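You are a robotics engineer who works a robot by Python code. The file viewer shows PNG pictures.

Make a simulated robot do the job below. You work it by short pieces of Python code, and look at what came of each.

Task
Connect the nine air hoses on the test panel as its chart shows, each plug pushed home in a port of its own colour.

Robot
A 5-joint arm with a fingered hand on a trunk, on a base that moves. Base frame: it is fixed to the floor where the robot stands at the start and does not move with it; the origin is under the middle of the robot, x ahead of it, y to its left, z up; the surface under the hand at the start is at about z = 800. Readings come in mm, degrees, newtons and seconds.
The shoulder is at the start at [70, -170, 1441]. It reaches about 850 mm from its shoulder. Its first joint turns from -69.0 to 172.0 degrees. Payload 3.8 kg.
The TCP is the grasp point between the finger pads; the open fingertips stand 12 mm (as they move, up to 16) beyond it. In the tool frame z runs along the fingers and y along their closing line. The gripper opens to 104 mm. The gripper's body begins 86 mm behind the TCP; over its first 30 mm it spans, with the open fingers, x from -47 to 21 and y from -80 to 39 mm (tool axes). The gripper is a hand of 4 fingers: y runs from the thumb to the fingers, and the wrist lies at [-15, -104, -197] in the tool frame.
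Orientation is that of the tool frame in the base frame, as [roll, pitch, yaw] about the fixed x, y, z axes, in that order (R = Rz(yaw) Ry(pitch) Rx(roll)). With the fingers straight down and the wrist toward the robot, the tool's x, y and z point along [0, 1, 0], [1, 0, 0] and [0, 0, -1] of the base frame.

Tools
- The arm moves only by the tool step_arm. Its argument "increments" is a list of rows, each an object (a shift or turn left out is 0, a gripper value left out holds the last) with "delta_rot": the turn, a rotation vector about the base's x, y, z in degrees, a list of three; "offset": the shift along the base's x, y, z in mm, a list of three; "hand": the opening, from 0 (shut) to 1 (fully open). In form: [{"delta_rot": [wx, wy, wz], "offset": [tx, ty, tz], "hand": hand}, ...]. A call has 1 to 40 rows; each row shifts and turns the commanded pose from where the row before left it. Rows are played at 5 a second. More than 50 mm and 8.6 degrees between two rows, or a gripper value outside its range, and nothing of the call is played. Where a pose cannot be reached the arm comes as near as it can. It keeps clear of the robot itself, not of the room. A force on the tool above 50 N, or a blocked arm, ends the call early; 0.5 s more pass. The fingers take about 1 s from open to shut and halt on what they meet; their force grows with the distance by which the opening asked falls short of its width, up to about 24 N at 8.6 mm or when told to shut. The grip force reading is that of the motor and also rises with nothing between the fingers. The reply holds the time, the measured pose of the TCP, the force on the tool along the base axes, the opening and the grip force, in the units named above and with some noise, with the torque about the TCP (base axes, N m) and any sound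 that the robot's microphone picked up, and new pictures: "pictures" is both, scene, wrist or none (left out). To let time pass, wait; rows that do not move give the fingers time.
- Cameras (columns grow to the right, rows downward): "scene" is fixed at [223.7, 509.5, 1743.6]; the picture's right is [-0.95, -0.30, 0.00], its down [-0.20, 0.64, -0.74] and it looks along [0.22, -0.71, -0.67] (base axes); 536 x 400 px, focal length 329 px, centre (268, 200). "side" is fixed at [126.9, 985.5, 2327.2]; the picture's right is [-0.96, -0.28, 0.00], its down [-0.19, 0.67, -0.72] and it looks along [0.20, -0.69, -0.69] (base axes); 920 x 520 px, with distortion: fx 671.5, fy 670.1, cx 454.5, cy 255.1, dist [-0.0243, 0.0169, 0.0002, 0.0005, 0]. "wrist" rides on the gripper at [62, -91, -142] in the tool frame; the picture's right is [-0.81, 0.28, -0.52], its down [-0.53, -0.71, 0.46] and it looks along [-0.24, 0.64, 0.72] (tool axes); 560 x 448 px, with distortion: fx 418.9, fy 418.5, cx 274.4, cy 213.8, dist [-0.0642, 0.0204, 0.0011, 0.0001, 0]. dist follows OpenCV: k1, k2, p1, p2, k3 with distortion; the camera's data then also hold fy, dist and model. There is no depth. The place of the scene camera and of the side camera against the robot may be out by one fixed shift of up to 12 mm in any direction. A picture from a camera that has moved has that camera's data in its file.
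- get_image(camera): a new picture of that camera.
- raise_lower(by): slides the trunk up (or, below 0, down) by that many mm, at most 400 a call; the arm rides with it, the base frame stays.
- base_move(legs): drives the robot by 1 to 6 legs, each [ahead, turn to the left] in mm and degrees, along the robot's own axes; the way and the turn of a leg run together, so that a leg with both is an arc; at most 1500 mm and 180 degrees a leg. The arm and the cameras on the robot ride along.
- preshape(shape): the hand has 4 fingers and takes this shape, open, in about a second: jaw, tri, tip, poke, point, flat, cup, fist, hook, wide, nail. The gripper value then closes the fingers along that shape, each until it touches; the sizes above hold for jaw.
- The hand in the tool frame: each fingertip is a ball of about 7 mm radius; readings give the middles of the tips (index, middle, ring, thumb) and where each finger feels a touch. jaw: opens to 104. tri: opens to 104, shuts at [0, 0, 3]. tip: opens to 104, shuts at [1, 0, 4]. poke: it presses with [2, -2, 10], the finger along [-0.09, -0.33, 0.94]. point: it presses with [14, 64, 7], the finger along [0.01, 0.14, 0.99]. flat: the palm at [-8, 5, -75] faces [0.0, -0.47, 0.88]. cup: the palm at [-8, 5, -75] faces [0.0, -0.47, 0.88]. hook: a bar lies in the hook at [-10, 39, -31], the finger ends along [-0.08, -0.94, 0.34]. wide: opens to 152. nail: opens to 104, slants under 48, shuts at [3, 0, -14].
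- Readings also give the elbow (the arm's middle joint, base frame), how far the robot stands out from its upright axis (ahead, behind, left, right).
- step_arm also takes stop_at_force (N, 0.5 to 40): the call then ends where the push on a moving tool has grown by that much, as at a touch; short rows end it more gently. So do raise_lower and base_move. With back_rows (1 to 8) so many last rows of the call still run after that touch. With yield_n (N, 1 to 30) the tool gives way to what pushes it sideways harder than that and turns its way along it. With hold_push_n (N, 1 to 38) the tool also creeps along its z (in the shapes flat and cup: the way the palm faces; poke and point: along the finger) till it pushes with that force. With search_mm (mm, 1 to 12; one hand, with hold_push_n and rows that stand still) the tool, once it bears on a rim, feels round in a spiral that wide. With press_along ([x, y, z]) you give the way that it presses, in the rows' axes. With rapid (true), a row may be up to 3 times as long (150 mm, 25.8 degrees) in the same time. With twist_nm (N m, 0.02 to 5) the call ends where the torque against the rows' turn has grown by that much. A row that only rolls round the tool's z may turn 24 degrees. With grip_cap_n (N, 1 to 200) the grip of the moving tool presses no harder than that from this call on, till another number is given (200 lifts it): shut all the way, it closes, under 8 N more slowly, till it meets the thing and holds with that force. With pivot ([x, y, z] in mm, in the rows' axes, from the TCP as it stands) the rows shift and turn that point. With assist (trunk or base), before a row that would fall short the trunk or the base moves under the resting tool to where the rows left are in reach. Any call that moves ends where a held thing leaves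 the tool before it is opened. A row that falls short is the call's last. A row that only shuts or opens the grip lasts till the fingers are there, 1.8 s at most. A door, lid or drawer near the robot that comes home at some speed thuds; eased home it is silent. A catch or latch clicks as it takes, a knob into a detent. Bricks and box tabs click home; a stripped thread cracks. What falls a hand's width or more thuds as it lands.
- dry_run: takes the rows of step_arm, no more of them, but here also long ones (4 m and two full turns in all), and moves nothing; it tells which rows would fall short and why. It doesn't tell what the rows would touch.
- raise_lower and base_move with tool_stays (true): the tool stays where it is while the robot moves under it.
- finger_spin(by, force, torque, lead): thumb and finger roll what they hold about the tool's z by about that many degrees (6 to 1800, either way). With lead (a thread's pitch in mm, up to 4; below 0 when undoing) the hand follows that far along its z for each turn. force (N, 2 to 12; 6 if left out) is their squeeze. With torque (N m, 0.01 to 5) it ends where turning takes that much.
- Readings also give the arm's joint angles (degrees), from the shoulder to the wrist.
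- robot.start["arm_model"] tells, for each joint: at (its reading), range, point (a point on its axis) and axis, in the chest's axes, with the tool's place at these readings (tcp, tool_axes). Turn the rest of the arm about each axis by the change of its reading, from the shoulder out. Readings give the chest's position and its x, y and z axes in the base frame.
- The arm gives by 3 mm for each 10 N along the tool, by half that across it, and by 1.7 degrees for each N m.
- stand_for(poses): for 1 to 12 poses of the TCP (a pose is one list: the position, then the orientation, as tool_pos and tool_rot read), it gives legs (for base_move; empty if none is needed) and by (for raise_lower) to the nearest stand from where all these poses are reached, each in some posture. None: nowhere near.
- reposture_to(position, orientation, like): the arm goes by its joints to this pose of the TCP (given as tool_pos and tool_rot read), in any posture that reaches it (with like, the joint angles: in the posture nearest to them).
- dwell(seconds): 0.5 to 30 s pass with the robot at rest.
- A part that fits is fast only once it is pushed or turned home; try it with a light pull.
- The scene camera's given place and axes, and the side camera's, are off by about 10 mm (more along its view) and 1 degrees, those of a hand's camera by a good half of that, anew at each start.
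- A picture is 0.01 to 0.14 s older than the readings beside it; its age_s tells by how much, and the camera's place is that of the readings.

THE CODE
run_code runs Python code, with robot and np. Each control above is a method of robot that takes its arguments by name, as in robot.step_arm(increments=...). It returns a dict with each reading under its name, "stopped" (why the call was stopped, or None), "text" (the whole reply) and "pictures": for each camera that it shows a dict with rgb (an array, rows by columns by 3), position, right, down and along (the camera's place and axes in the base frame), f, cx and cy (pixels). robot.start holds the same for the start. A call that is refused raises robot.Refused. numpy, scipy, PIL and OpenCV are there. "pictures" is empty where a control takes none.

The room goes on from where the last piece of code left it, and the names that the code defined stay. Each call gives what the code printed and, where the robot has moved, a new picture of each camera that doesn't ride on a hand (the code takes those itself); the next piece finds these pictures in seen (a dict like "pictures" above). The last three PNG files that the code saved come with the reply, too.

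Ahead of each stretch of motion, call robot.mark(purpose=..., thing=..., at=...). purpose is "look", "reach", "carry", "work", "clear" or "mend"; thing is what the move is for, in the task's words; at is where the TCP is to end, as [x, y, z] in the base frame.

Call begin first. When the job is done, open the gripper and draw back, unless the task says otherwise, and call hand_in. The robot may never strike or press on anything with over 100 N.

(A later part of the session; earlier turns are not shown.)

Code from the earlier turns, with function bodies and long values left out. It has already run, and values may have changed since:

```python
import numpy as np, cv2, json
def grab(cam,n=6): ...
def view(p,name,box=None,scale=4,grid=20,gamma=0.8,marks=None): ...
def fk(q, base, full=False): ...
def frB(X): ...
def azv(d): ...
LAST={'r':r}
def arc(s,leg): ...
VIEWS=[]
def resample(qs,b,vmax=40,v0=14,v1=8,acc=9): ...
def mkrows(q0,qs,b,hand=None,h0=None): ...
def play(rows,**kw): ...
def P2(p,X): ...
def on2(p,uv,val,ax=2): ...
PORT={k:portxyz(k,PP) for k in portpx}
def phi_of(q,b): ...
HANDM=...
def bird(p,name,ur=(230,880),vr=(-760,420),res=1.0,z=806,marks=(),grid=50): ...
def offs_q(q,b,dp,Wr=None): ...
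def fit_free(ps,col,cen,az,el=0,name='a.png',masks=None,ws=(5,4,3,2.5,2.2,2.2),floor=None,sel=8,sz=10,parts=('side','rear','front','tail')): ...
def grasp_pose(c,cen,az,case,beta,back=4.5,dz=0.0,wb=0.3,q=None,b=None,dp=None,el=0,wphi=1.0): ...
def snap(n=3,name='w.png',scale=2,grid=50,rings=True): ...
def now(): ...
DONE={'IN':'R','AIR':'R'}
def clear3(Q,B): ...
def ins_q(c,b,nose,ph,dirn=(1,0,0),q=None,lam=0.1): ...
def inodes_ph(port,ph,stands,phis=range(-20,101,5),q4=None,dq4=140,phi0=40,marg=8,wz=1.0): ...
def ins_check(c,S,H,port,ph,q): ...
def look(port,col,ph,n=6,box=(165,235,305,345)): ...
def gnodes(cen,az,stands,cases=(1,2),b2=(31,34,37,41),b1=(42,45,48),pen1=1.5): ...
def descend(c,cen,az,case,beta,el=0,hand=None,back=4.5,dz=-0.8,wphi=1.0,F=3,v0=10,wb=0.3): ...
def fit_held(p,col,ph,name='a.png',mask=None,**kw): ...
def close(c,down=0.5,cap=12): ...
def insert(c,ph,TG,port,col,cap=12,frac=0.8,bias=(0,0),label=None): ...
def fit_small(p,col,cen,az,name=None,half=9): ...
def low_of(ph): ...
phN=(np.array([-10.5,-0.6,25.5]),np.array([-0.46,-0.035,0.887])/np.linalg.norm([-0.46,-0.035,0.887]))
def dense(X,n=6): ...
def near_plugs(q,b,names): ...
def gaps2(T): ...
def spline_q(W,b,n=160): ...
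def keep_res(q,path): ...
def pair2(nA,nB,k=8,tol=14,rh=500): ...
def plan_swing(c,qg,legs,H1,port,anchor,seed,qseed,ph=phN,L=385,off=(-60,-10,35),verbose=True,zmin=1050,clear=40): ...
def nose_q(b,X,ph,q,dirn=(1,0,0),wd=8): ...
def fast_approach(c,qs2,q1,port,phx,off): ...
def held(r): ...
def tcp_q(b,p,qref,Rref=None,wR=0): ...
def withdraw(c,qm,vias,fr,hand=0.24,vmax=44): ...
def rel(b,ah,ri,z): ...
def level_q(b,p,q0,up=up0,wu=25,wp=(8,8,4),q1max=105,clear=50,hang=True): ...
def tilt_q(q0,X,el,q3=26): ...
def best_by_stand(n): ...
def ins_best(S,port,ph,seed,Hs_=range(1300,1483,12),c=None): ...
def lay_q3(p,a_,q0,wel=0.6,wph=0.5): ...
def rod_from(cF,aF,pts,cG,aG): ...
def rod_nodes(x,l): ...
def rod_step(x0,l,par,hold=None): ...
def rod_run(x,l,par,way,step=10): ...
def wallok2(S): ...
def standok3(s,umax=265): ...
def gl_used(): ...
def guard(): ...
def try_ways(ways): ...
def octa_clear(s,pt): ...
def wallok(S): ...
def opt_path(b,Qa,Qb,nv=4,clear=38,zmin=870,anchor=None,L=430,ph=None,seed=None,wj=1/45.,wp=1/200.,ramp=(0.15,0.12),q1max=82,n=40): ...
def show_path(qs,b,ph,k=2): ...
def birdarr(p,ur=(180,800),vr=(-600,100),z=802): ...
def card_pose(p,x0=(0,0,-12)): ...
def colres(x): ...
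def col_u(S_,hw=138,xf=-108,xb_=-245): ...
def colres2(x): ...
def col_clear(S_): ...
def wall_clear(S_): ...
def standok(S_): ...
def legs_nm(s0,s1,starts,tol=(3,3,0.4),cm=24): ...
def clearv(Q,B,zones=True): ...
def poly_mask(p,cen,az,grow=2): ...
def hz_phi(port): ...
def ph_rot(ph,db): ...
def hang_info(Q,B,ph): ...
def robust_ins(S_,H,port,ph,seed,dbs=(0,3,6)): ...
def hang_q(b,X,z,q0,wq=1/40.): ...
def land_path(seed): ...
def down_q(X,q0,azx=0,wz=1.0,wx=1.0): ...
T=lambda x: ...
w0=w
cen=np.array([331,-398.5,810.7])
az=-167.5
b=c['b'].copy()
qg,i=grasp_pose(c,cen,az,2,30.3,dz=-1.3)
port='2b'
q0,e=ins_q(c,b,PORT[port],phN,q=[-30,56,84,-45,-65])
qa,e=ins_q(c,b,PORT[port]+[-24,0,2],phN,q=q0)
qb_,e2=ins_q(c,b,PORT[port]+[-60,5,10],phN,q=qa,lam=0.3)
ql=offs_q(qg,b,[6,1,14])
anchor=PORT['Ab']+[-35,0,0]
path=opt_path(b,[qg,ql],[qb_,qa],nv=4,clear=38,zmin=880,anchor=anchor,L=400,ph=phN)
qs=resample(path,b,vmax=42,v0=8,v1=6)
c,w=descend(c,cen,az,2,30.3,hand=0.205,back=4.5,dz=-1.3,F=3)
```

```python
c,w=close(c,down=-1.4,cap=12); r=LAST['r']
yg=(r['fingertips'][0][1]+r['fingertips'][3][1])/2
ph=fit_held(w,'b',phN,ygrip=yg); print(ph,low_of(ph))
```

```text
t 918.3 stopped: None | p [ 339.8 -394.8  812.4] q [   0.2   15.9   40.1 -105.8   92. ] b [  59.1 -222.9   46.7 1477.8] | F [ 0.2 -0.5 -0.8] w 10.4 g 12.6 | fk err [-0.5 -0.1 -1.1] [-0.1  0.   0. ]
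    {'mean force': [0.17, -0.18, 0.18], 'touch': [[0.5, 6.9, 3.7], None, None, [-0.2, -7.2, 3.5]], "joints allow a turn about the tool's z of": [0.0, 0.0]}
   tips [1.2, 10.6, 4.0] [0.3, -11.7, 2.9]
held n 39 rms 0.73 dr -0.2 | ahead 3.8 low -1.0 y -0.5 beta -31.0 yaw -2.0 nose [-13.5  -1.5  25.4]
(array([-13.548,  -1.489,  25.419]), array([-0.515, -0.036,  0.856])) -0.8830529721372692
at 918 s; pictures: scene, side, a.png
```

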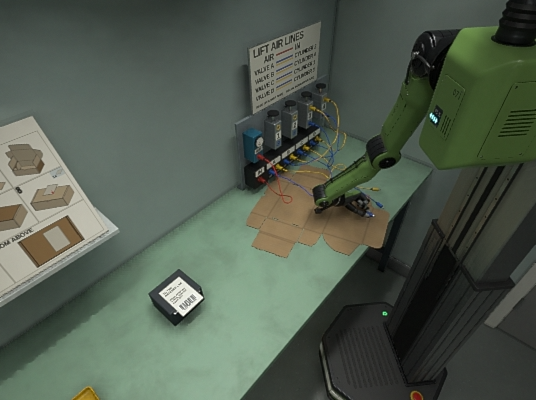

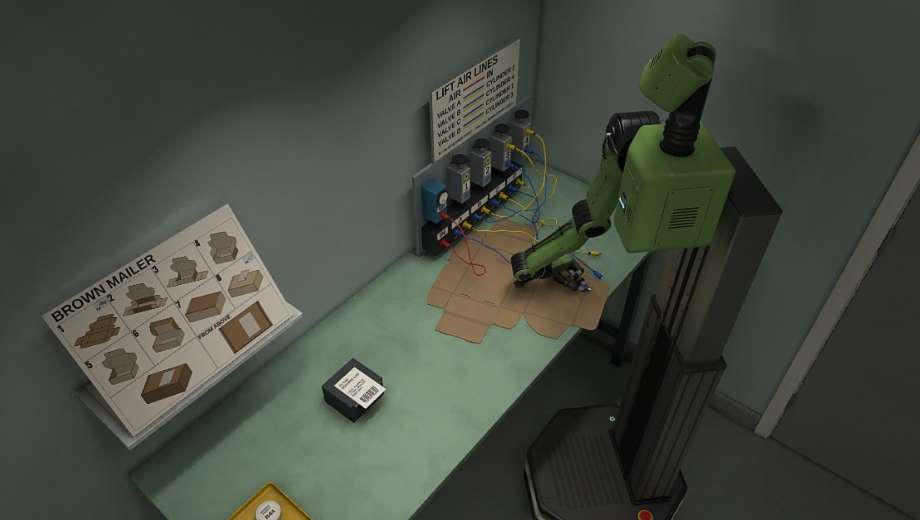

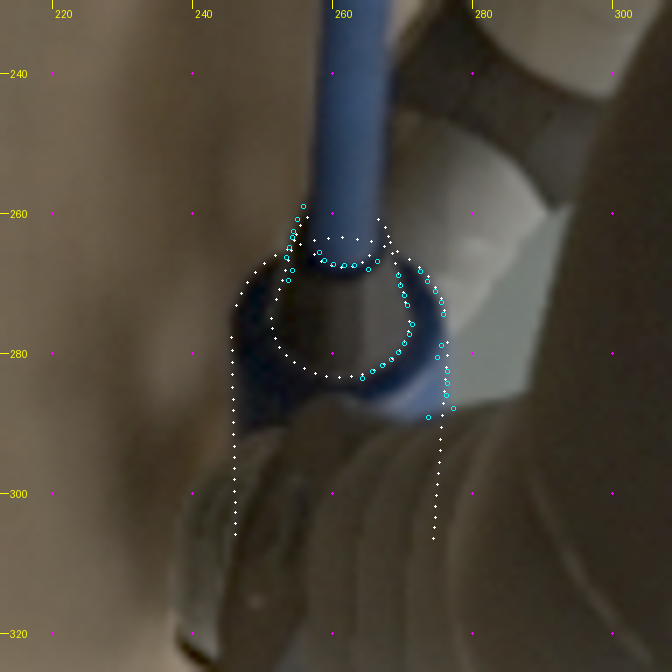

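```python
b=c['b'].copy(); phx=ph_rot(ph,-1.5) if False else ph
q0,e=ins_q(c,b,PORT[port],phx,q=[-26,52,83,-46,-71]); qa,e=ins_q(c,b,PORT[port]+[-24,0,2],phx,q=q0); qb_,e2=ins_q(c,b,PORT[port]+[-60,5,10],phx,q=qa,lam=0.3)
ql=offs_q(c['q'],b,[6,1,14])
W=[c['q'],ql,[-10,33,64,-108,54],[-20,35,83,-96,27],[-31,44,98,-80,0],[-39,53,102,-64,-28],qb_,qa]
qs=resample(spline_q(W,b),b,vmax=44,v0=8,v1=6); env=clearv(qs,b)[0]; assert env[4:].min()>25 and e<0.5,(env,e)
robot.mark(purpose='carry',thing='blue plug of the valve A hose to cylinder 2 lower port',at=list(frB(fk(qa,b)[0])))
r=play(mkrows(c['q'],qs,b))
if held(r):
    c,w,ph,TG=look(port,'b',phx,n=3); print(low_of(ph),r['fingertips'][0],r['fingertips'][3])
```

```text
t 924.9 stopped: None | p [ 714.7 -454.2  990.1] q [-29.7  53.1  89.  -51.5 -65.7] b [  59.2 -223.    46.7 1477.9] | F [0.1 0.5 0.7] w 10.3 g 12.2 | fk err [-1.1  1.6 -0.6] [0.1 0.  0.1]
    {'touch': [[1.8, 6.8, 4.4], None, None, [0.8, -6.4, 2.8]], "joints allow a turn about the tool's z of": [0.0, 0.0]}
rings ['Cb', 'Cy', 'Db', 'Dy', '2b', '3b'] [ 1.36  0.27 -0.82  0.14  0.1   0.01] max res 0.2
held n 61 rms 0.6 dr 0.1 | ahead 4.5 low 0.2 y 0.2 beta -29.5 yaw -2.0 nose [-12.2  -0.7  27. ]
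TG [-0.1  0.1 -0. ] nose-port [-22.7  -0.9   0.1] dir [-1.3 -0.6] rear [-57.8  -0.1   0.5]
0.3658302669424517 [2.0, 10.8, 4.3] [0.7, -11.9, 2.8]
at 925 s; pictures: scene, side, a.png
```

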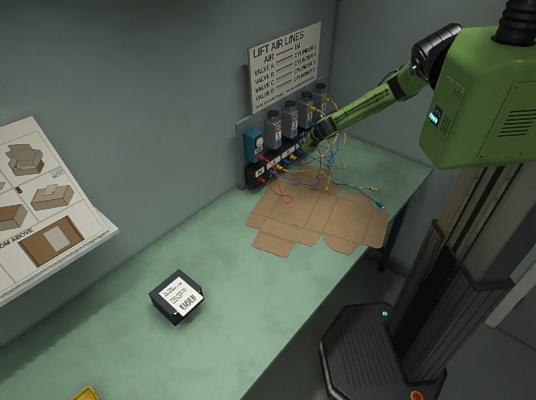

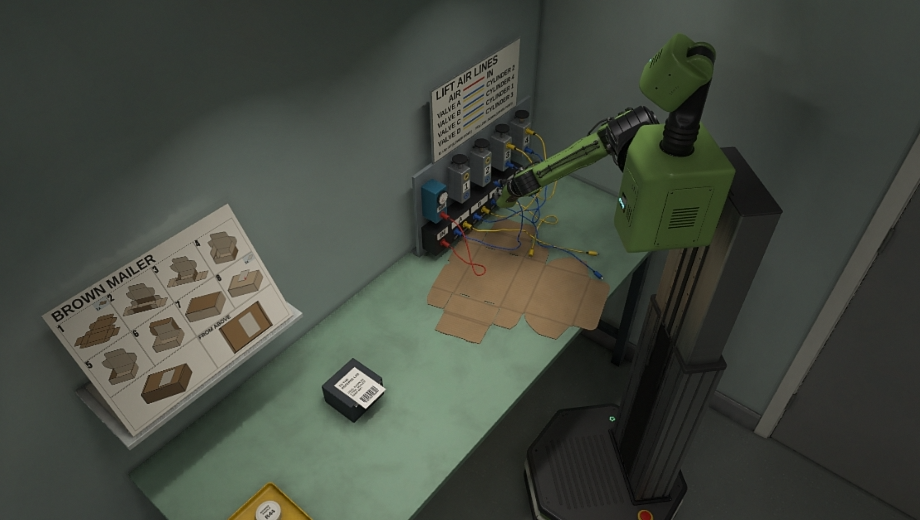

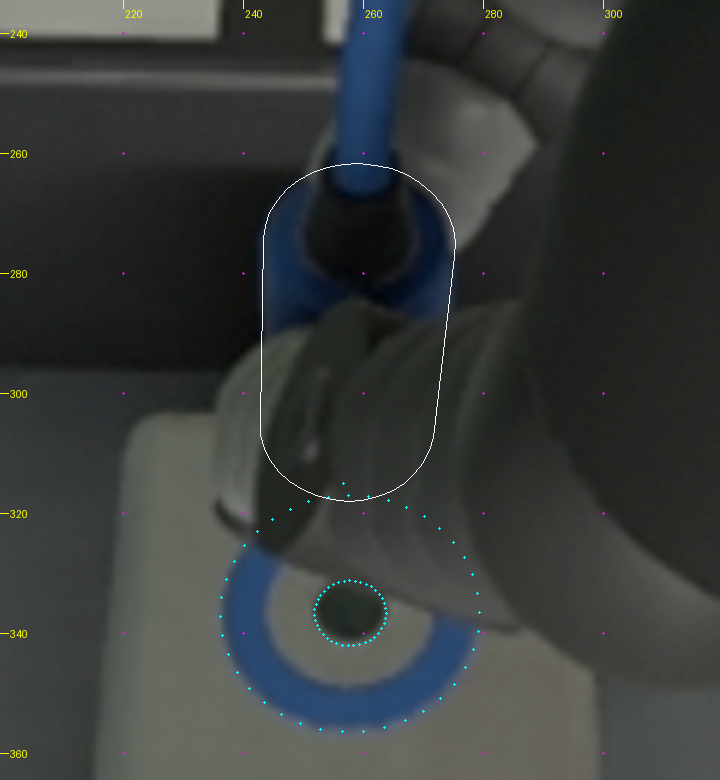

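```python
ph=fit_held(w,'b',ph,ygrip=-0.4,name=None)
c,w,ph,TG,ok=insert(c,ph,TG,port,'b',cap=12,frac=0.9,label='blue plug into cylinder 2 lower port'); print(ok)
```

```text
held n 63 rms 0.61 dr 0.0 | ahead 3.5 low 0.1 y -0.4 beta -29.6 yaw -2.0 nose [-11.9  -1.3  26.1]
end q [-22.  51.  82. -50. -74.] dir [-0.1 -0.1]
t 927.6 stopped: stopped in row 11: the force on the tool changed by as much as was asked; the commanded pose now lies on the row's line, as far along as the tool got | p [ 739.7 -454.9  988.5] q [-24.2  51.3  83.2 -49.9 -72.5] b [  59.  -223.1   46.7 1477.9] | F [-0.4  0.5 -1.9] w 10.3 g 11.5 | fk err [-1.   1.3 -0.8] [ 0.1 -0.   0.1]
    {'touch': [[2.0, 7.3, 4.1], None, None, [0.7, -7.0, 2.3]], "joints allow a turn about the tool's z of": [0.0, -20.0], 'stopped in row 11': "the force on the tool changed by as much as was asked; the commanded pose now lies on the row's line, as far along as the tool got"}
rings ['By', 'Cb', 'Cy', 'Db', 'Dy', '3b'] [ 1.73  0.53 -0.74  0.11  0.07  0.  ] max res 0.3
held n 61 rms 0.57 dr -0.1 | ahead 4.3 low 0.3 y 0.3 beta -29.3 yaw -1.3 nose [-12.   -0.3  26.9]
TG [-0.  0. -0.] nose-port [ 2.5 -0.5 -1.1] dir [-0.1 -0.9] rear [-32.7  -0.5  -0.6]
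t 929.8 stopped: None | p [ 749.1 -454.6  989.5] q [-20.6  49.9  80.1 -50.8 -76.9] b [  54.9 -222.7   46.7 1475.8] | F [-13.6   0.5  -3.6] w 8.7 g 18.0 | fk err [1.9 1.6 3.4] [ 0.1 -0.1 -0. ]
    {'touch': [[1.3, 7.8, 3.8], None, None, [1.3, -5.9, 3.0]], "joints allow a turn about the tool's z of": [0.0, -10.0], 'heard': 'snap'}
rings ['Cb', 'Cy', 'Db', 'Dy', '3b'] [ 2.04  0.55  0.6   0.12 -0.02  0.03] max res 0.3
held n 63 rms 0.58 dr -0.1 | ahead 2.5 low -0.1 y 0.5 beta -29.9 yaw -1.7 nose [-11.7  -0.2  25.1]
SNAP nose [ 9.3 -0.1 -0.6]
t 931.1 stopped: None | p [ 746.8 -455.6  988. ] q [-22.5  50.8  81.9 -50.2 -74.4] b [  60.1 -222.7   46.7 1476.4] | F [ 2.7 -2.3 -1.8] w 8.1 g 17.2 | fk err [-1.4 -0.9 -0.9] [0.  0.1 0. ]
    {'mean force': [1.37, -2.6, -1.31], 'touch': [[1.1, 7.6, 3.7], None, None, [-0.1, -5.0, 2.2]], "joints allow a turn about the tool's z of": [0.0, -10.0]}
rings ['Cb', 'Cy', 'Db', '3b'] [ 1.19  0.63 -0.12  0.02  0.01  0.02] max res 0.1
held n 60 rms 0.52 dr -0.1 | ahead 5.0 low 0.0 y 0.6 beta -28.6 yaw -1.5 nose [-12.3  -0.1  27.6]
PULL [ 2.3 -1.8 -1.3] nose [ 9.7 -0.2 -1.3]
True
at 931 s; pictures: scene, side, a.png
```

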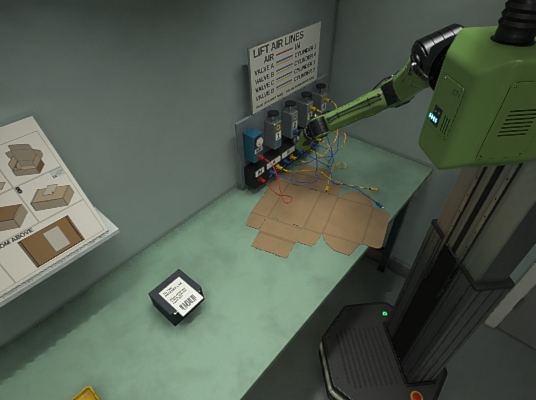

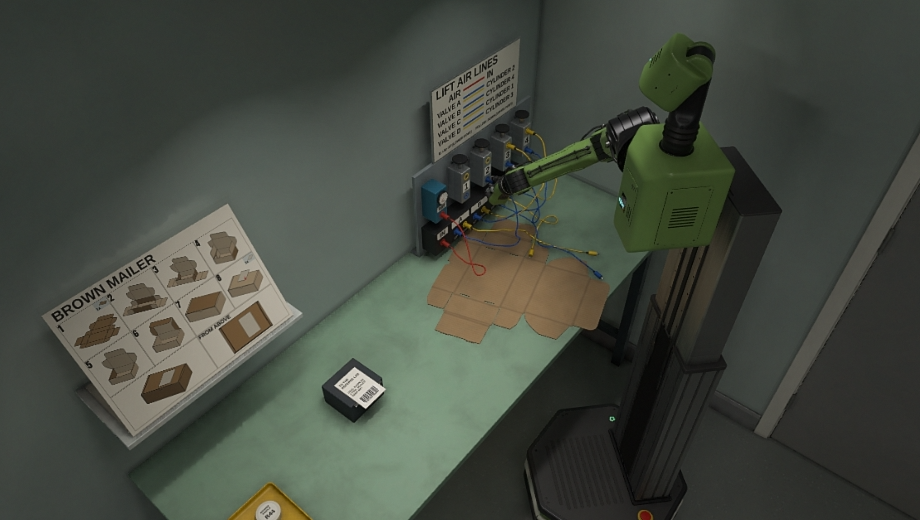

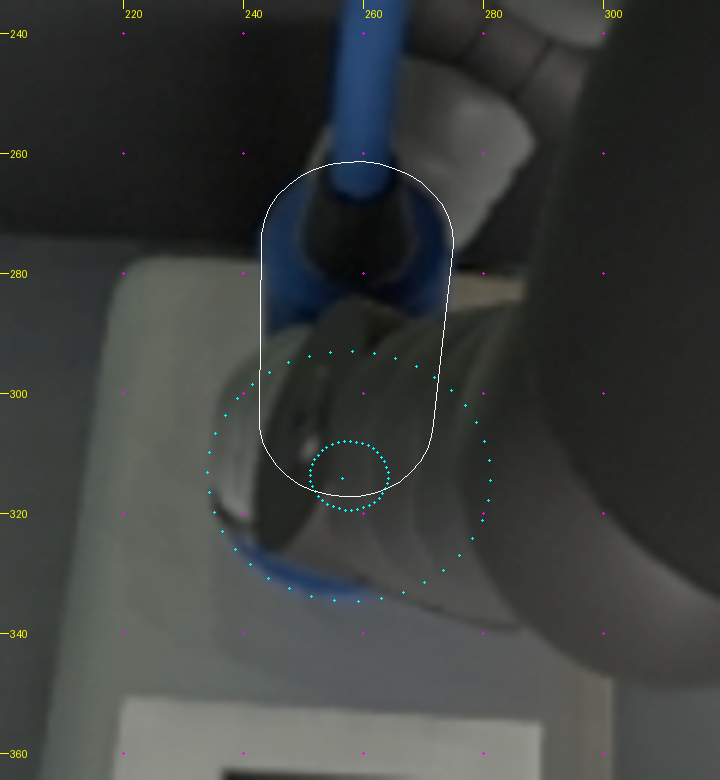

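```python
DONE['2b']='B3'; print(DONE)
S=grab('side',8); Sc=grab('scene',8); w=snap(n=4)
view(S,'a.png',(420,130,630,300),5.5,grid=20)
bird(S,'c.png',ur=(250,800),vr=(-720,-220),res=0.6,z=808)
```

```text
{'IN': 'R', 'AIR': 'R', 'Db': 'B4', '3b': 'B4', 'Dy': 'Y4', 'Cy': 'Y1', '3y': 'Y4', 'Cb': 'B1', 'By': 'Y2', 'Bb': 'B2', '4b': 'B2', '4y': 'Y2', 'Ay': 'Y3', 'Ab': 'B3', '2b': 'B3'}
rings ['Cb', 'Cy', 'Db', '3b'] [ 1.23  0.66 -0.12  0.02  0.01  0.01] max res 0.2
at 931 s; pictures: w.png, a.png, c.png
```

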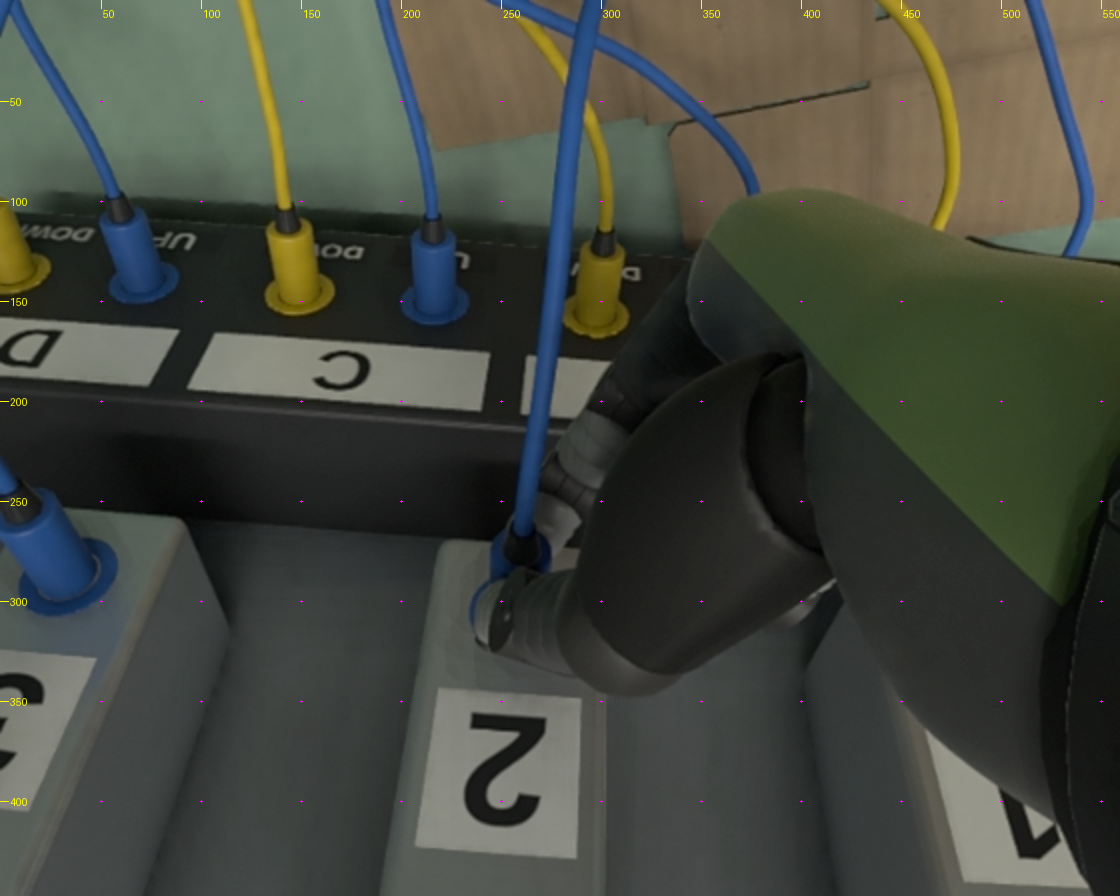

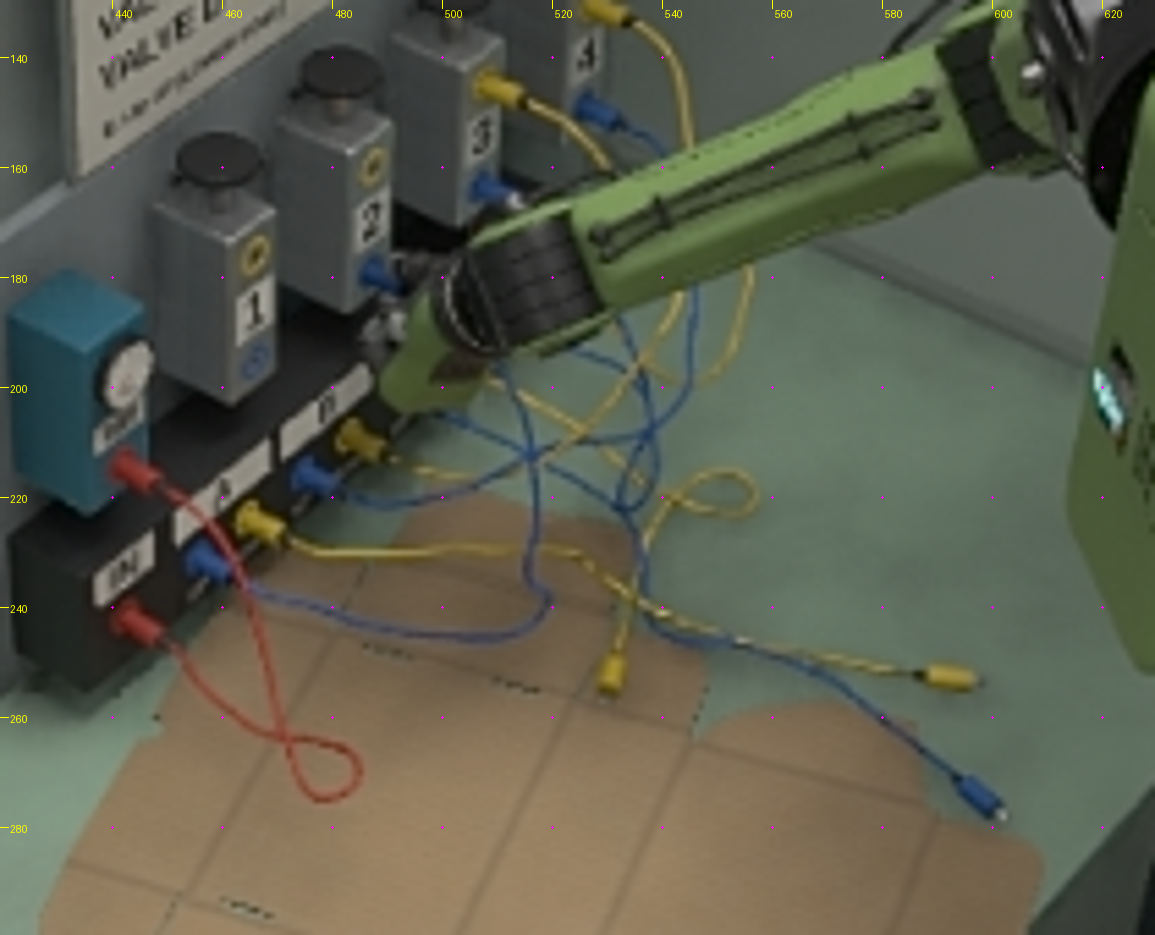

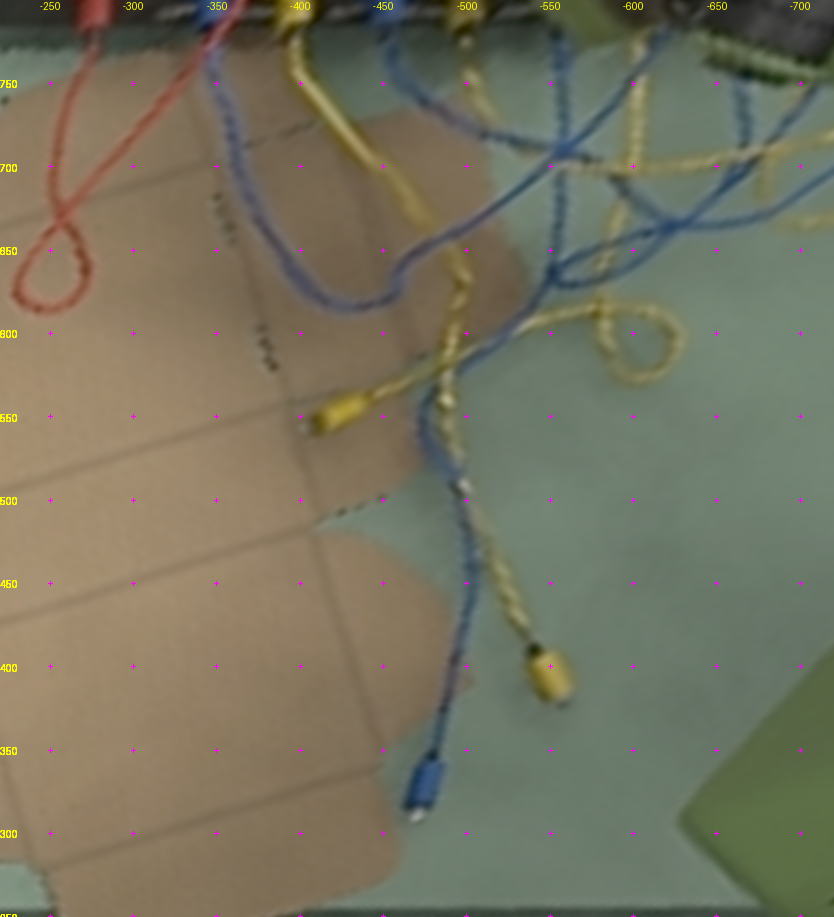

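```python
S=grab('side',16); Sc=grab('scene',16)
for nm,col,c0,a0 in (('F','y',(394,-551,807),-150),('B1f','b',(329,-473,807),162),('Y1f','y',(553,-423,809.5),113)):
    print(nm); fit_small(S,col,c0,a0); fit_small(Sc,col,c0,a0,half=7)
# earlier wrist views of F
for v in VIEWS[-14:]:
    try: uv=P2(v,np.array([394,-551,807.])); print(np.round(uv),v['r'].get('time'))
    except Exception as e: print(e)
```

```text
F
small fit [ 395.9 -549.5 -148.7] 5.974
small fit [ 395.4 -549.7 -148.2] 3.141
B1f
small fit [ 330.9 -475.5  162.7] 8.47
small fit [ 331.1 -476.1  162. ] 6.914
Y1f
small fit [ 553.2 -425.5  115.9] 2.841
small fit [ 551.8 -422.9  115.5] 2.23
[452. 260.] None
[396. 156.] None
[445. 169.] None
[445. 169.] None
[302.  24.] None
[314.  41.] None
[295.  77.] None
[329.  67.] None
[327.  68.] None
[ -2948. -11763.] None
[-13150. -64009.] None
[-14341. -77087.] None
[-18294. -93481.] None
[-18339. -93631.] None
at 931 s; pictures: none, as the robot has not moved
```

```python
cF=np.array([394.5,-548.5,807]); azF=-148.5
g=np.array([(u,v,p) for u in range(0,261,20) for v in range(-400,61,20) for p in np.arange(0,91,2.5)],float); g=g[standok(g)]
nI=inodes_ph('2y',phN,g,phis=range(20,101,5),q4=-70,dq4=90); print(len(nI['S']))
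nG=gnodes(cF,azF,g,cases=(2,),b2=(30,)); print(len(nG['S'])); o=pair2(nG,nI,k=14)
```

```text
4866
1214
2.16 [ 100.  -400.    62.5] 1476.0 [ -11.   17.   51. -106.   91.] 30 0.5 leg 100.0 -17.5 swing 53.0 | [ 160. -320.   45.] 1476.0 [-41.  65. 121. -64. -44.] 60 1.0 [-0.07 -0.04 -0.05  0.12 -0.97  0.21]
2.2 [ 140. -340.   60.] 1476.0 [ -20.   16.   58. -104.   92.] 30 0.4 leg 28.0 -15.0 swing 103.0 | [ 160. -320.   45.] 1476.0 [-41.  65. 121. -64. -44.] 60 1.0 [-0.07 -0.04 -0.05  0.12 -0.97  0.21]
2.26 [ 120. -360.   60.] 1468.0 [ -17.   17.   59. -107.   91.] 30 0.4 leg 56.0 -15.0 swing 75.0 | [ 160. -320.   45.] 1476.0 [-41.  65. 121. -64. -44.] 60 1.0 [-0.07 -0.04 -0.05  0.12 -0.97  0.21]
2.43 [ 100.  -400.    62.5] 1476.0 [ -11.   17.   51. -106.   91.] 30 0.5 leg 84.0 -17.5 swing 69.0 | [ 160. -340.   45.] 1476.0 [-39.  63. 121. -61. -43.] 55 0.9 [-0.08 -0.05 -0.04  0.17 -0.97  0.18]
2.46 [ 100.  -400.    62.5] 1476.0 [ -11.   17.   51. -106.   91.] 30 0.5 leg 128.0 -22.5 swing 68.0 | [ 180. -300.   40.] 1468.0 [-38.  62. 124. -65. -52.] 60 1.1 [-0.08 -0.03 -0.05  0.03 -0.99  0.13]
2.47 [ 120. -360.   60.] 1468.0 [ -17.   17.   59. -107.   91.] 30 0.4 leg 72.0 -15.0 swing 59.0 | [ 160. -300.   45.] 1476.0 [-43.  66. 120. -66. -46.] 65 1.3 [-0.07 -0.03 -0.06  0.06 -0.97  0.23]
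2.49 [ 100. -360.   60.] 1468.0 [ -15.   19.   56. -106.   89.] 30 0.6 leg 100.0 -17.5 swing 53.0 | [ 160.  -280.    42.5] 1476.0 [-42.  67. 119. -63. -47.] 65 1.1 [-0.08 -0.04 -0.05  0.08 -0.96  0.26]
2.49 [ 120. -360.   60.] 1468.0 [ -17.   17.   59. -107.   91.] 30 0.4 leg 85.0 -20.0 swing 90.0 | [ 180. -300.   40.] 1468.0 [-38.  62. 124. -65. -52.] 60 1.1 [-0.08 -0.03 -0.05  0.03 -0.99  0.13]
2.53 [ 140.  -300.    57.5] 1468.0 [ -23.   19.   61. -102.   91.] 30 0.6 leg 28.0 -15.0 swing 103.0 | [ 160.  -280.    42.5] 1476.0 [-42.  67. 119. -63. -47.] 65 1.1 [-0.08 -0.04 -0.05  0.08 -0.96  0.26]
2.54 [ 140. -340.   60.] 1476.0 [ -20.   16.   58. -104.   92.] 30 0.4 leg 56.0 -20.0 swing 118.0 | [ 180. -300.   40.] 1468.0 [-38.  62. 124. -65. -52.] 60 1.1 [-0.08 -0.03 -0.05  0.03 -0.99  0.13]
2.56 [ 120.  -320.    57.5] 1460.0 [ -21.   19.   62. -106.   89.] 30 0.6 leg 56.0 -15.0 swing 75.0 | [ 160.  -280.    42.5] 1476.0 [-42.  67. 119. -63. -47.] 65 1.1 [-0.08 -0.04 -0.05  0.08 -0.96  0.26]
2.57 [ 120. -360.   60.] 1468.0 [ -17.   17.   59. -107.   91.] 30 0.4 leg 113.0 -27.5 swing 127.0 | [ 200.  -280.    32.5] 1476.0 [-30.  48. 124. -64. -72.] 60 0.9 [ 0.07 -0.02  0.06  0.25  0.96  0.16]
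2.58 [ 140. -340.   60.] 1476.0 [ -20.   16.   58. -104.   92.] 30 0.4 leg 85.0 -27.5 swing 155.0 | [ 200.  -280.    32.5] 1476.0 [-30.  48. 124. -64. -72.] 60 0.9 [ 0.07 -0.02  0.06  0.25  0.96  0.16]
2.58 [ 140. -340.   60.] 1476.0 [ -20.   16.   58. -104.   92.] 30 0.4 leg 44.0 -15.0 swing 87.0 | [ 160. -300.   45.] 1476.0 [-43.  66. 120. -66. -46.] 65 1.3 [-0.07 -0.03 -0.06  0.06 -0.97  0.23]
at 931 s; pictures: none, as the robot has not moved
```

```python
def summ(n,key=None,top=1):
    import collections
    d=collections.defaultdict(list)
    for i in range(len(n['S'])): d[(int(n['S'][i][0])//40*40,int(n['S'][i][1])//40*40)].append(i)
    for k in sorted(d):
        ii=np.array(d[k]); j=ii[np.argmin(n['cs'][ii])]
        if n['cs'][j]<1.6: print(k,'psi',n['S'][ii,2].min(),n['S'][ii,2].max(),'best',n['S'][j],n['H'][j],n['Q'][j].round(),n['x'][j],n['cs'][j].round(1))
summ(nI); print(); summ(nG)
```

```text
i 0.0 50.0 best [  40. -160.   20.] 1476.0 [  11.   32.   82.  -58. -125.] 80 0.8
(40, -120) psi 0.0 50.0 best [  40.  -100.    17.5] 1476.0 [  12.   34.   77.  -52. -130.] 85 0.8
(40, -80) psi 0.0 52.5 best [ 40. -60.  20.] 1476.0 [   8.   40.   73.  -48. -127.] 90 0.8
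(40, -40) psi 0.0 47.5 best [ 60. -40.  15.] 1476.0 [  10.   37.   74.  -48. -132.] 90 0.9
(40, 0) psi 0.0 42.5 best [40.  0. 20.] 1476.0 [   8.   44.   65.  -41. -129.] 95 0.8
(40, 40) psi 0.0 42.5 best [40. 60. 30.] 1476.0 [  -8.   57.   55.  -29. -109.] 100 0.8
(80, -400) psi 0.0 67.5 best [  80.  -400.     2.5] 1356.0 [  28.  -13.   98.  -81. -129.] 40 0.5
(80, -360) psi 0.0 65.0 best [  80. -360.   20.] 1476.0 [  12.   12.   96.  -66. -117.] 55 0.6
(80, -320) psi 0.0 62.5 best [ 100. -300.   15.] 1476.0 [  10.   13.   99.  -67. -123.] 60 0.6
(80, -280) psi 2.5 60.0 best [  80.  -260.    12.5] 1452.0 [  15.   14.   96.  -69. -129.] 65 0.7
(80, -240) psi 2.5 57.5 best [  80.  -220.    12.5] 1460.0 [  13.   18.   94.  -66. -130.] 70 0.7
(80, -200) psi 0.0 55.0 best [ 100. -200.   20.] 1476.0 [   1.   31.   99.  -64. -117.] 75 0.7
(80, -160) psi 0.0 52.5 best [  80. -140.   15.] 1476.0 [   8.   29.   89.  -59. -128.] 80 0.8
(80, -120) psi 0.0 47.5 best [  80.  -100.    17.5] 1476.0 [   4.   37.   87.  -55. -124.] 85 0.8
(80, -80) psi 0.0 40.0 best [ 80. -60.  15.] 1452.0 [   6.   38.   86.  -56. -129.] 90 0.8
(80, -40) psi 0.0 37.5 best [ 80. -40.  15.] 1476.0 [   6.   38.   80.  -49. -129.] 90 0.8
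(80, 0) psi 0.0 35.0 best [100.  20.  25.] 1476.0 [ -19.   59.   79.  -41. -100.] 95 0.8
(80, 40) psi 0.0 37.5 best [100.   40.   27.5] 1476.0 [-26.  63.  76. -36. -91.] 95 0.8
(120, -400) psi 2.5 70.0 best [ 120. -380.    5.] 1476.0 [  13.   -8.   96.  -65. -131.] 45 0.5
(120, -360) psi 0.0 67.5 best [ 140.  -360.    12.5] 1460.0 [   7.    2.  108.  -71. -124.] 50 0.6
(120, -320) psi 0.0 65.0 best [ 120. -320.   10.] 1452.0 [  11.    4.  104.  -72. -128.] 55 0.6
(120, -280) psi 0.0 60.0 best [ 140. -280.   10.] 1468.0 [   6.    9.  106.  -70. -128.] 60 0.7
(120, -240) psi 0.0 57.5 best [ 120. -220.   15.] 1476.0 [   4.   22.  102.  -66. -123.] 70 0.7
(120, -200) psi 0.0 52.5 best [ 120. -180.   15.] 1476.0 [   2.   27.  100.  -64. -123.] 75 0.7
(120, -160) psi 0.0 42.5 best [ 120. -140.   15.] 1468.0 [   0.   32.   99.  -62. -123.] 80 0.8
(120, -120) psi 0.0 37.5 best [ 140. -120.   10.] 1476.0 [   1.   28.   98.  -60. -129.] 80 0.8
(120, -80) psi 0.0 32.5 best [120.  -80.   12.5] 1476.0 [   1.   35.   92.  -56. -127.] 85 0.8
(120, -40) psi 0.0 30.0 best [140.  -20.   22.5] 1476.0 [-24.  59.  92. -47. -95.] 90 0.8
(120, 0) psi 0.0 30.0 best [120.   20.   12.5] 1468.0 [  -1.   44.   82.  -46. -128.] 95 0.8
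(120, 40) psi 0.0 30.0 best [140.   40.   12.5] 1476.0 [  -5.   47.   82.  -43. -123.] 95 0.8
(160, -400) psi 2.5 55.0 best [ 160.  -380.     7.5] 1476.0 [   6.   -7.  106.  -67. -130.] 45 0.5
(160, -360) psi 0.0 55.0 best [ 180.  -340.     7.5] 1476.0 [   2.   -2.  111.  -69. -130.] 50 0.6
(160, -320) psi 0.0 55.0 best [ 160.  -320.    12.5] 1468.0 [   3.    7.  111.  -71. -124.] 55 0.6
(160, -280) psi 0.0 52.5 best [ 180.  -280.    12.5] 1476.0 [  -2.   12.  113.  -69. -123.] 60 0.7
(160, -240) psi 0.0 47.5 best [ 160. -240.   10.] 1476.0 [   2.   14.  108.  -68. -128.] 65 0.7
(160, -200) psi 0.0 42.5 best [ 160. -200.   10.] 1476.0 [   0.   20.  107.  -66. -127.] 70 0.7
(160, -160) psi 0.0 35.0 best [ 160. -160.   10.] 1476.0 [  -1.   25.  105.  -64. -127.] 75 0.7
(160, -120) psi 0.0 30.0 best [ 160. -120.   10.] 1476.0 [  -2.   29.  102.  -61. -127.] 80 0.8
(160, -80) psi 0.0 25.0 best [180. -60.  20.] 1468.0 [-27.  58. 105. -54. -91.] 85 0.8
(160, -40) psi 0.0 22.5 best [160.  -20.   12.5] 1476.0 [  -9.   44.   94.  -51. -119.] 90 0.8
(160, 0) psi 0.0 22.5 best [180.   0.  15.] 1476.0 [ -20.   53.   96.  -47. -106.] 90 0.8
(160, 40) psi 0.0 27.5 best [180.  60.  10.] 1476.0 [ -11.   50.   86.  -41. -120.] 95 0.8
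(200, -400) psi 5.0 37.5 best [ 200. -400.   25.] 1476.0 [  -9.   12.  121.  -68. -103.] 45 0.5
(200, -360) psi 2.5 37.5 best [ 220. -360.   30.] 1460.0 [-19.  28. 129. -71. -88.] 50 0.6
(200, -320) psi 0.0 37.5 best [ 220.  -320.    27.5] 1468.0 [-20.  31. 127. -69. -90.] 55 0.6
(200, -280) psi 0.0 35.0 best [ 220.  -280.    22.5] 1476.0 [ -18.   29.  124.  -68. -100.] 60 0.6
(200, -240) psi 0.0 32.5 best [ 220. -240.   20.] 1476.0 [ -19.   32.  122.  -67. -103.] 65 0.7
(200, -200) psi 0.0 27.5 best [ 200.  -200.    12.5] 1476.0 [  -9.   25.  115.  -67. -119.] 70 0.7
(200, -160) psi 0.0 22.5 best [ 200. -160.   15.] 1476.0 [ -14.   35.  114.  -64. -112.] 75 0.7
(200, -120) psi 0.0 22.5 best [ 220.  -100.    12.5] 1476.0 [ -19.   42.  112.  -59. -110.] 80 0.8
(200, -80) psi 0.0 20.0 best [200. -60.  10.] 1476.0 [ -13.   41.  105.  -56. -118.] 85 0.8
(200, -40) psi 0.0 20.0 best [200. -40.  15.] 1476.0 [ -23.   53.  104.  -51. -101.] 85 0.8
(200, 0) psi 0.0 17.5 best [200.    0.    7.5] 1476.0 [ -11.   43.   97.  -49. -122.] 90 0.8
(200, 40) psi 0.0 20.0 best [200.   60.    7.5] 1468.0 [ -12.   49.   90.  -43. -121.] 95 0.8
(240, -400) psi 17.5 20.0 best [ 240. -380.   20.] 1460.0 [ -12.    7.  129.  -71. -110.] 45 0.5
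(240, -360) psi 12.5 15.0 best [ 240. -340.   15.] 1476.0 [ -12.    6.  125.  -69. -118.] 50 0.6
(240, -320) psi 7.5 20.0 best [ 240. -300.   10.] 1468.0 [ -10.    6.  124.  -71. -126.] 55 0.6
(240, -280) psi 5.0 20.0 best [ 240.  -260.     7.5] 1476.0 [  -9.    9.  121.  -69. -128.] 60 0.7
(240, -240) psi 0.0 17.5 best [ 240.  -240.    17.5] 1452.0 [ -18.   30.  128.  -72. -106.] 65 0.7
(240, -200) psi 0.0 10.0 best [ 240. -200.   10.] 1444.0 [ -12.   24.  126.  -73. -121.] 70 0.8
(240, -160) psi 0.0 7.5 best [ 240.  -140.     7.5] 1476.0 [ -14.   29.  117.  -63. -122.] 75 0.7
(240, -120) psi 0.0 12.5 best [ 240.  -100.     7.5] 1468.0 [ -16.   36.  115.  -61. -119.] 80 0.8
(240, -80) psi 0.0 15.0 best [260.  -80.    7.5] 1476.0 [ -21.   41.  115.  -57. -113.] 80 0.8
(240, -40) psi 0.0 15.0 best [260.  -40.    2.5] 1476.0 [ -16.   38.  110.  -54. -125.] 85 0.8
(240, 0) psi 0.0 12.5 best [240.  20.   5.] 1476.0 [ -17.   47.  101.  -47. -119.] 90 0.8
(240, 40) psi 0.0 12.5 best [240.   40.    7.5] 1476.0 [ -22.   54.   99.  -43. -109.] 90 0.8

(0, -360) psi 57.5 60.0 best [  20.  -340.    57.5] 1444.0 [  -8.   26.   50. -105.   81.] 30 1.6
(40, -400) psi 60.0 62.5 best [  60. -380.   60.] 1460.0 [  -9.   21.   51. -107.   87.] 30 1.0
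(40, -360) psi 57.5 60.0 best [  60.  -340.    57.5] 1452.0 [ -13.   23.   55. -106.   85.] 30 1.1
(40, -320) psi 55.0 57.5 best [  60. -300.   55.] 1452.0 [ -14.   25.   55. -103.   83.] 30 1.3
(40, -280) psi 52.5 57.5 best [  40.  -280.    52.5] 1428.0 [ -16.   28.   60. -106.   80.] 30 1.5
(40, -240) psi 47.5 55.0 best [  60. -240.   50.] 1428.0 [ -20.   29.   62. -103.   80.] 30 1.6
(80, -400) psi 62.5 62.5 best [ 100.  -400.    62.5] 1476.0 [ -11.   17.   51. -106.   91.] 30 0.5
(80, -360) psi 60.0 60.0 best [ 100. -360.   60.] 1468.0 [ -15.   19.   56. -106.   89.] 30 0.6
(80, -320) psi 55.0 57.5 best [ 100.  -320.    57.5] 1468.0 [ -17.   20.   56. -103.   88.] 30 0.9
(80, -280) psi 52.5 55.0 best [ 100. -280.   55.] 1460.0 [ -20.   23.   58. -101.   86.] 30 1.1
(80, -240) psi 47.5 55.0 best [ 100. -240.   50.] 1428.0 [ -25.   26.   68. -105.   83.] 30 1.3
(80, -200) psi 42.5 52.5 best [ 100.  -200.    47.5] 1428.0 [ -26.   29.   66. -101.   81.] 30 1.5
(120, -360) psi 60.0 60.0 best [ 140. -340.   60.] 1476.0 [ -20.   16.   58. -104.   92.] 30 0.4
(120, -320) psi 57.5 57.5 best [ 140.  -300.    57.5] 1468.0 [ -23.   19.   61. -102.   91.] 30 0.6
(120, -280) psi 52.5 57.5 best [ 140. -280.   55.] 1444.0 [ -27.   21.   70. -106.   89.] 30 0.7
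(120, -240) psi 50.0 55.0 best [ 140.  -240.    52.5] 1444.0 [ -29.   23.   68. -102.   88.] 30 1.0
(120, -200) psi 45.0 52.5 best [ 140. -200.   50.] 1444.0 [-30.  25.  65. -98.  86.] 30 1.2
(120, -160) psi 40.0 52.5 best [ 140.  -160.    47.5] 1444.0 [-30.  27.  62. -93.  84.] 30 1.5
at 931 s; pictures: none, as the robot has not moved
```

```python
c=now(); b=c['b'].copy(); print(b)
for a in (-40,0,40,80):
    for t in (0,2,4,6):
        s=arc(b[:3],(a,t)); best=None
        for H in range(1380,1481,10):
            b1=np.r_[s,H]; qg,i=grasp_pose(c,cF,azF,2,30.3,q=np.array([-20,28,62,-103,80.]),b=b1,dz=-1.3); sc=abs(i['beta']-30.3)*0.5+abs(i['phi'])+abs(i['yaw'])+i['e']
            if best is None or sc<best[0]: best=(round(sc,2),H,qg.round(),[float(x[0].round()) for x in clear3(qg,b1)])
        if best[0]<1.5:
            print(a,t,s.round(1),best)
            for H in (best[1],1476): print('      ',H,robust_ins(s,H,'2y',phN,[-40,65,105,-60,-55]).round(1).tolist())
```

```text
[  60.09  -222.711   46.742 1476.4  ]
-40 0 [  32.7 -251.8   46.7] (0.05, 1380, array([ -18.,   32.,   72., -113.,   76.]), [9.0, 79.0, 107.0, 162.0])
       1380 [[73.7, 75.0, 0.0, 99.0, 98.1], [75.7, 77.0, 0.0, 101.2, 97.2], [77.5, 79.0, 0.0, 103.3, 96.1]]
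       1476 [[88.4, 89.5, 0.0, 105.1, 87.6], [88.2, 88.8, 0.0, 106.7, 86.6], [87.8, 87.9, 0.0, 108.4, 85.5]]
-40 2 [  33.2 -252.3   48.7] (0.45, 1400, array([ -17.,   31.,   65., -108.,   77.]), [9.0, 78.0, 109.0, 158.0])
       1400 [[74.2, 75.1, 0.0, 99.0, 95.8], [75.9, 77.0, 0.0, 101.2, 94.9], [77.5, 78.7, 0.0, 103.2, 93.7]]
       1476 [[89.5, 88.4, 0.0, 104.3, 87.5], [89.6, 89.1, 0.0, 105.9, 86.5], [90.0, 89.9, 0.0, 107.6, 85.3]]
-40 4 [  33.7 -252.8   50.7] (0.55, 1420, array([ -15.,   30.,   57., -103.,   78.]), [9.0, 78.0, 111.0, 155.0])
       1420 [[75.1, 75.7, 0.0, 99.3, 93.4], [76.5, 77.3, 0.0, 101.3, 92.4], [77.8, 78.7, 0.0, 103.2, 91.2]]
       1476 [[87.2, 86.2, 0.0, 103.5, 87.2], [87.3, 86.8, 0.0, 105.1, 86.1], [87.6, 87.5, 0.0, 106.7, 84.9]]
-40 6 [  34.3 -253.2   52.7] (0.5, 1440, array([-13.,  28.,  49., -98.,  79.]), [9.0, 78.0, 115.0, 154.0])
       1440 [[76.4, 76.6, 0.0, 99.6, 90.8], [77.5, 77.9, 0.0, 101.5, 89.7], [78.4, 79.1, 0.0, 103.4, 88.5]]
       1476 [[84.7, 83.9, 0.0, 102.6, 86.8], [84.9, 84.5, 0.0, 104.2, 85.7], [85.2, 85.1, 0.0, 105.8, 84.4]]
0 0 [  60.1 -222.7   46.7] (0.45, 1400, array([ -21.,   31.,   68., -107.,   78.]), [9.0, 78.0, 110.0, 152.0])
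       1400 [[72.8, 73.4, 0.0, 98.3, 100.4], [74.3, 75.1, 0.0, 100.4, 99.5], [75.8, 76.7, 0.0, 102.4, 98.5]]
       1476 [[89.7, 88.3, 0.0, 104.3, 92.3], [89.8, 88.6, 0.0, 105.7, 91.4], [89.7, 89.0, 0.0, 107.3, 90.3]]
0 2 [  60.1 -222.7   48.7] (0.55, 1420, array([ -20.,   30.,   61., -102.,   79.]), [9.0, 78.0, 113.0, 147.0])
       1420 [[74.2, 74.4, 0.0, 98.7, 97.9], [75.4, 75.7, 0.0, 100.7, 96.9], [76.5, 77.1, 0.0, 102.6, 95.9]]
       1476 [[88.1, 86.2, 0.0, 103.5, 92.0], [87.6, 86.4, 0.0, 104.9, 90.9], [87.4, 86.8, 0.0, 106.4, 89.8]]
0 4 [  60.1 -222.7   50.7] (0.45, 1440, array([-18.,  28.,  53., -97.,  80.]), [9.0, 78.0, 116.0, 144.0])
       1440 [[76.1, 75.8, 0.0, 99.3, 95.2], [76.8, 76.8, 0.0, 101.1, 94.2], [77.6, 77.8, 0.0, 102.9, 93.1]]
       1476 [[85.8, 83.9, 0.0, 102.6, 91.5], [85.2, 84.1, 0.0, 104.0, 90.4], [85.0, 84.4, 0.0, 105.5, 89.2]]
0 6 [  60.1 -222.7   52.7] (0.0, 1460, array([-15.,  27.,  43., -90.,  81.]), [9.0, 79.0, 120.0, 144.0])
       1460 [[78.6, 77.7, 0.1, 100.1, 92.4], [78.8, 78.2, 0.0, 101.7, 91.3], [79.1, 78.9, 0.0, 103.3, 90.1]]
       1476 [[83.2, 81.5, 0.1, 101.6, 90.8], [82.7, 81.7, 0.0, 103.1, 89.6], [82.6, 82.0, 0.0, 104.6, 88.4]]
40 0 [  87.5 -193.6   46.7] (0.25, 1420, array([ -24.,   30.,   64., -100.,   80.]), [9.0, 79.0, 115.0, 143.0])
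       1420 [[73.7, 73.5, 0.1, 98.3, 102.0], [74.7, 74.7, 0.0, 100.2, 101.1], [75.6, 75.8, 0.0, 102.0, 100.1]]
       1476 [[88.9, 87.2, 0.1, 103.9, 96.4], [88.9, 86.7, 0.0, 105.0, 95.4], [88.0, 86.6, 0.0, 106.3, 94.4]]
40 2 [  87.  -193.1   48.7] (0.05, 1440, array([-22.,  28.,  56., -95.,  81.]), [9.0, 79.0, 118.0, 138.0])
       1440 [[76.4, 75.5, 0.1, 99.2, 99.3], [76.8, 76.2, 0.0, 100.9, 98.4], [77.2, 77.0, 0.0, 102.5, 97.3]]
       1476 [[88.8, 85.1, 0.1, 103.0, 95.9], [86.6, 84.5, 0.0, 104.2, 94.8], [85.7, 84.3, 0.0, 105.5, 93.6]]
40 4 [  86.5 -192.6   50.7] (0.45, 1460, array([-19.,  27.,  47., -89.,  82.]), [10.0, 80.0, 122.0, 135.0])
       1460 [[80.0, 78.1, 0.1, 100.3, 96.6], [79.5, 78.2, 0.1, 101.7, 95.5], [79.3, 78.5, 0.0, 103.2, 94.4]]
       1476 [[73.7, 71.0, 75.4, 102.0, 99.6], [84.2, 82.1, 0.1, 103.3, 94.0], [83.3, 82.0, 0.0, 104.5, 92.8]]
40 6 [  85.9 -192.2   52.7] (0.25, 1470, array([-17.,  26.,  39., -85.,  82.]), [9.0, 79.0, 121.0, 136.0])
       1470 [[73.1, 69.0, 109.8, 80.6, 101.5], [79.8, 78.2, 0.1, 101.7, 93.6], [79.3, 78.2, 0.0, 103.0, 92.3]]
       1476 [[83.6, 80.4, 0.1, 101.2, 94.2], [81.7, 79.7, 0.1, 102.3, 93.0], [80.8, 79.5, 0.0, 103.6, 91.7]]
80 0 [ 114.9 -164.4   46.7] (0.65, 1440, array([-26.,  28.,  59., -93.,  82.]), [10.0, 80.0, 122.0, 135.0])
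       1440 [[77.3, 75.9, 0.1, 99.3, 103.1], [77.4, 76.2, 0.1, 100.8, 102.3], [77.5, 76.6, 0.0, 102.4, 101.3]]
       1476 [[80.9, 76.0, 57.9, 111.8, 102.4], [89.6, 86.1, 0.1, 104.8, 99.0], [87.4, 85.0, 0.0, 105.7, 97.8]]
80 2 [ 113.9 -163.5   48.7] (0.25, 1450, array([-25.,  28.,  53., -90.,  82.]), [9.0, 79.0, 120.0, 131.0])
       1450 [[77.6, 73.9, 107.3, 67.3, 107.7], [77.8, 76.2, 0.1, 100.8, 100.3], [77.5, 76.3, 0.0, 102.3, 99.3]]
       1476 [[86.8, 75.3, 76.7, 98.1, 102.3], [73.3, 69.4, 103.7, 88.4, 103.3], [85.1, 82.7, 0.0, 104.8, 96.9]]
80 4 [ 112.8 -162.6   50.7] (0.45, 1470, array([-21.,  26.,  43., -83.,  83.]), [10.0, 80.0, 124.0, 128.0])
       1470 [[89.0, 74.3, 104.4, 77.3, 103.7], [68.9, 68.4, 133.7, 69.0, 104.7], [80.9, 78.9, 0.1, 103.3, 96.3]]
       1476 [[88.6, 75.1, 94.8, 86.5, 102.2], [69.3, 68.7, 129.4, 75.5, 103.4], [82.8, 80.4, 0.1, 103.9, 95.8]]
80 6 [ 111.8 -161.7   52.7] (0.1, 1480, array([-18.,  25.,  34., -78.,  83.]), [9.0, 79.0, 124.0, 129.0])
       1480 [[83.9, 76.4, 99.0, 85.4, 100.7], [69.0, 68.3, 138.7, 68.4, 102.8], [81.7, 79.2, 0.1, 103.4, 94.2]]
       1476 [[89.0, 74.9, 110.4, 75.0, 102.2], [68.7, 68.2, 141.8, 64.0, 103.7], [80.4, 78.1, 0.1, 103.0, 94.5]]
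at 931 s; pictures: none, as the robot has not moved
```

```python
px=[(511,197),(514.5,205),(516.3,214),(516.5,225),(515.3,233),(519,239),(512,245),(500,245.5),(487,242.5),(474,239),(465,236.5)]
vs=[-452,-448,-441,-428,-415,-400,-372,-345,-322,-303,-296]
X=np.array([on2(S,p_,v_,ax=1) for p_,v_ in zip(px,vs)]); X=np.r_[[[733,-457,987]],X,[[733,-295,871]]]; print(X.round(), np.linalg.norm(np.diff(X,axis=0),axis=1).sum())
print(P2(w,X[:4]).round())
view(Sc,'b.png',(260,120,400,230),8,grid=20,marks=P2(Sc,X).tolist())
```

```text
[[ 733. -457.  987.]
 [ 664. -452.  967.]
 [ 646. -448.  945.]
 [ 632. -441.  919.]
 [ 619. -428.  887.]
 [ 613. -415.  865.]
 [ 587. -400.  864.]
 [ 594. -372.  853.]
 [ 622. -345.  854.]
 [ 658. -322.  863.]
 [ 697. -303.  869.]
 [ 728. -296.  867.]
 [ 733. -295.  871.]] 419.91243795764046
[[260. 261.]
 [287.  90.]
 [305.  12.]
 [328. -51.]]
at 931 s; pictures: b.png
```

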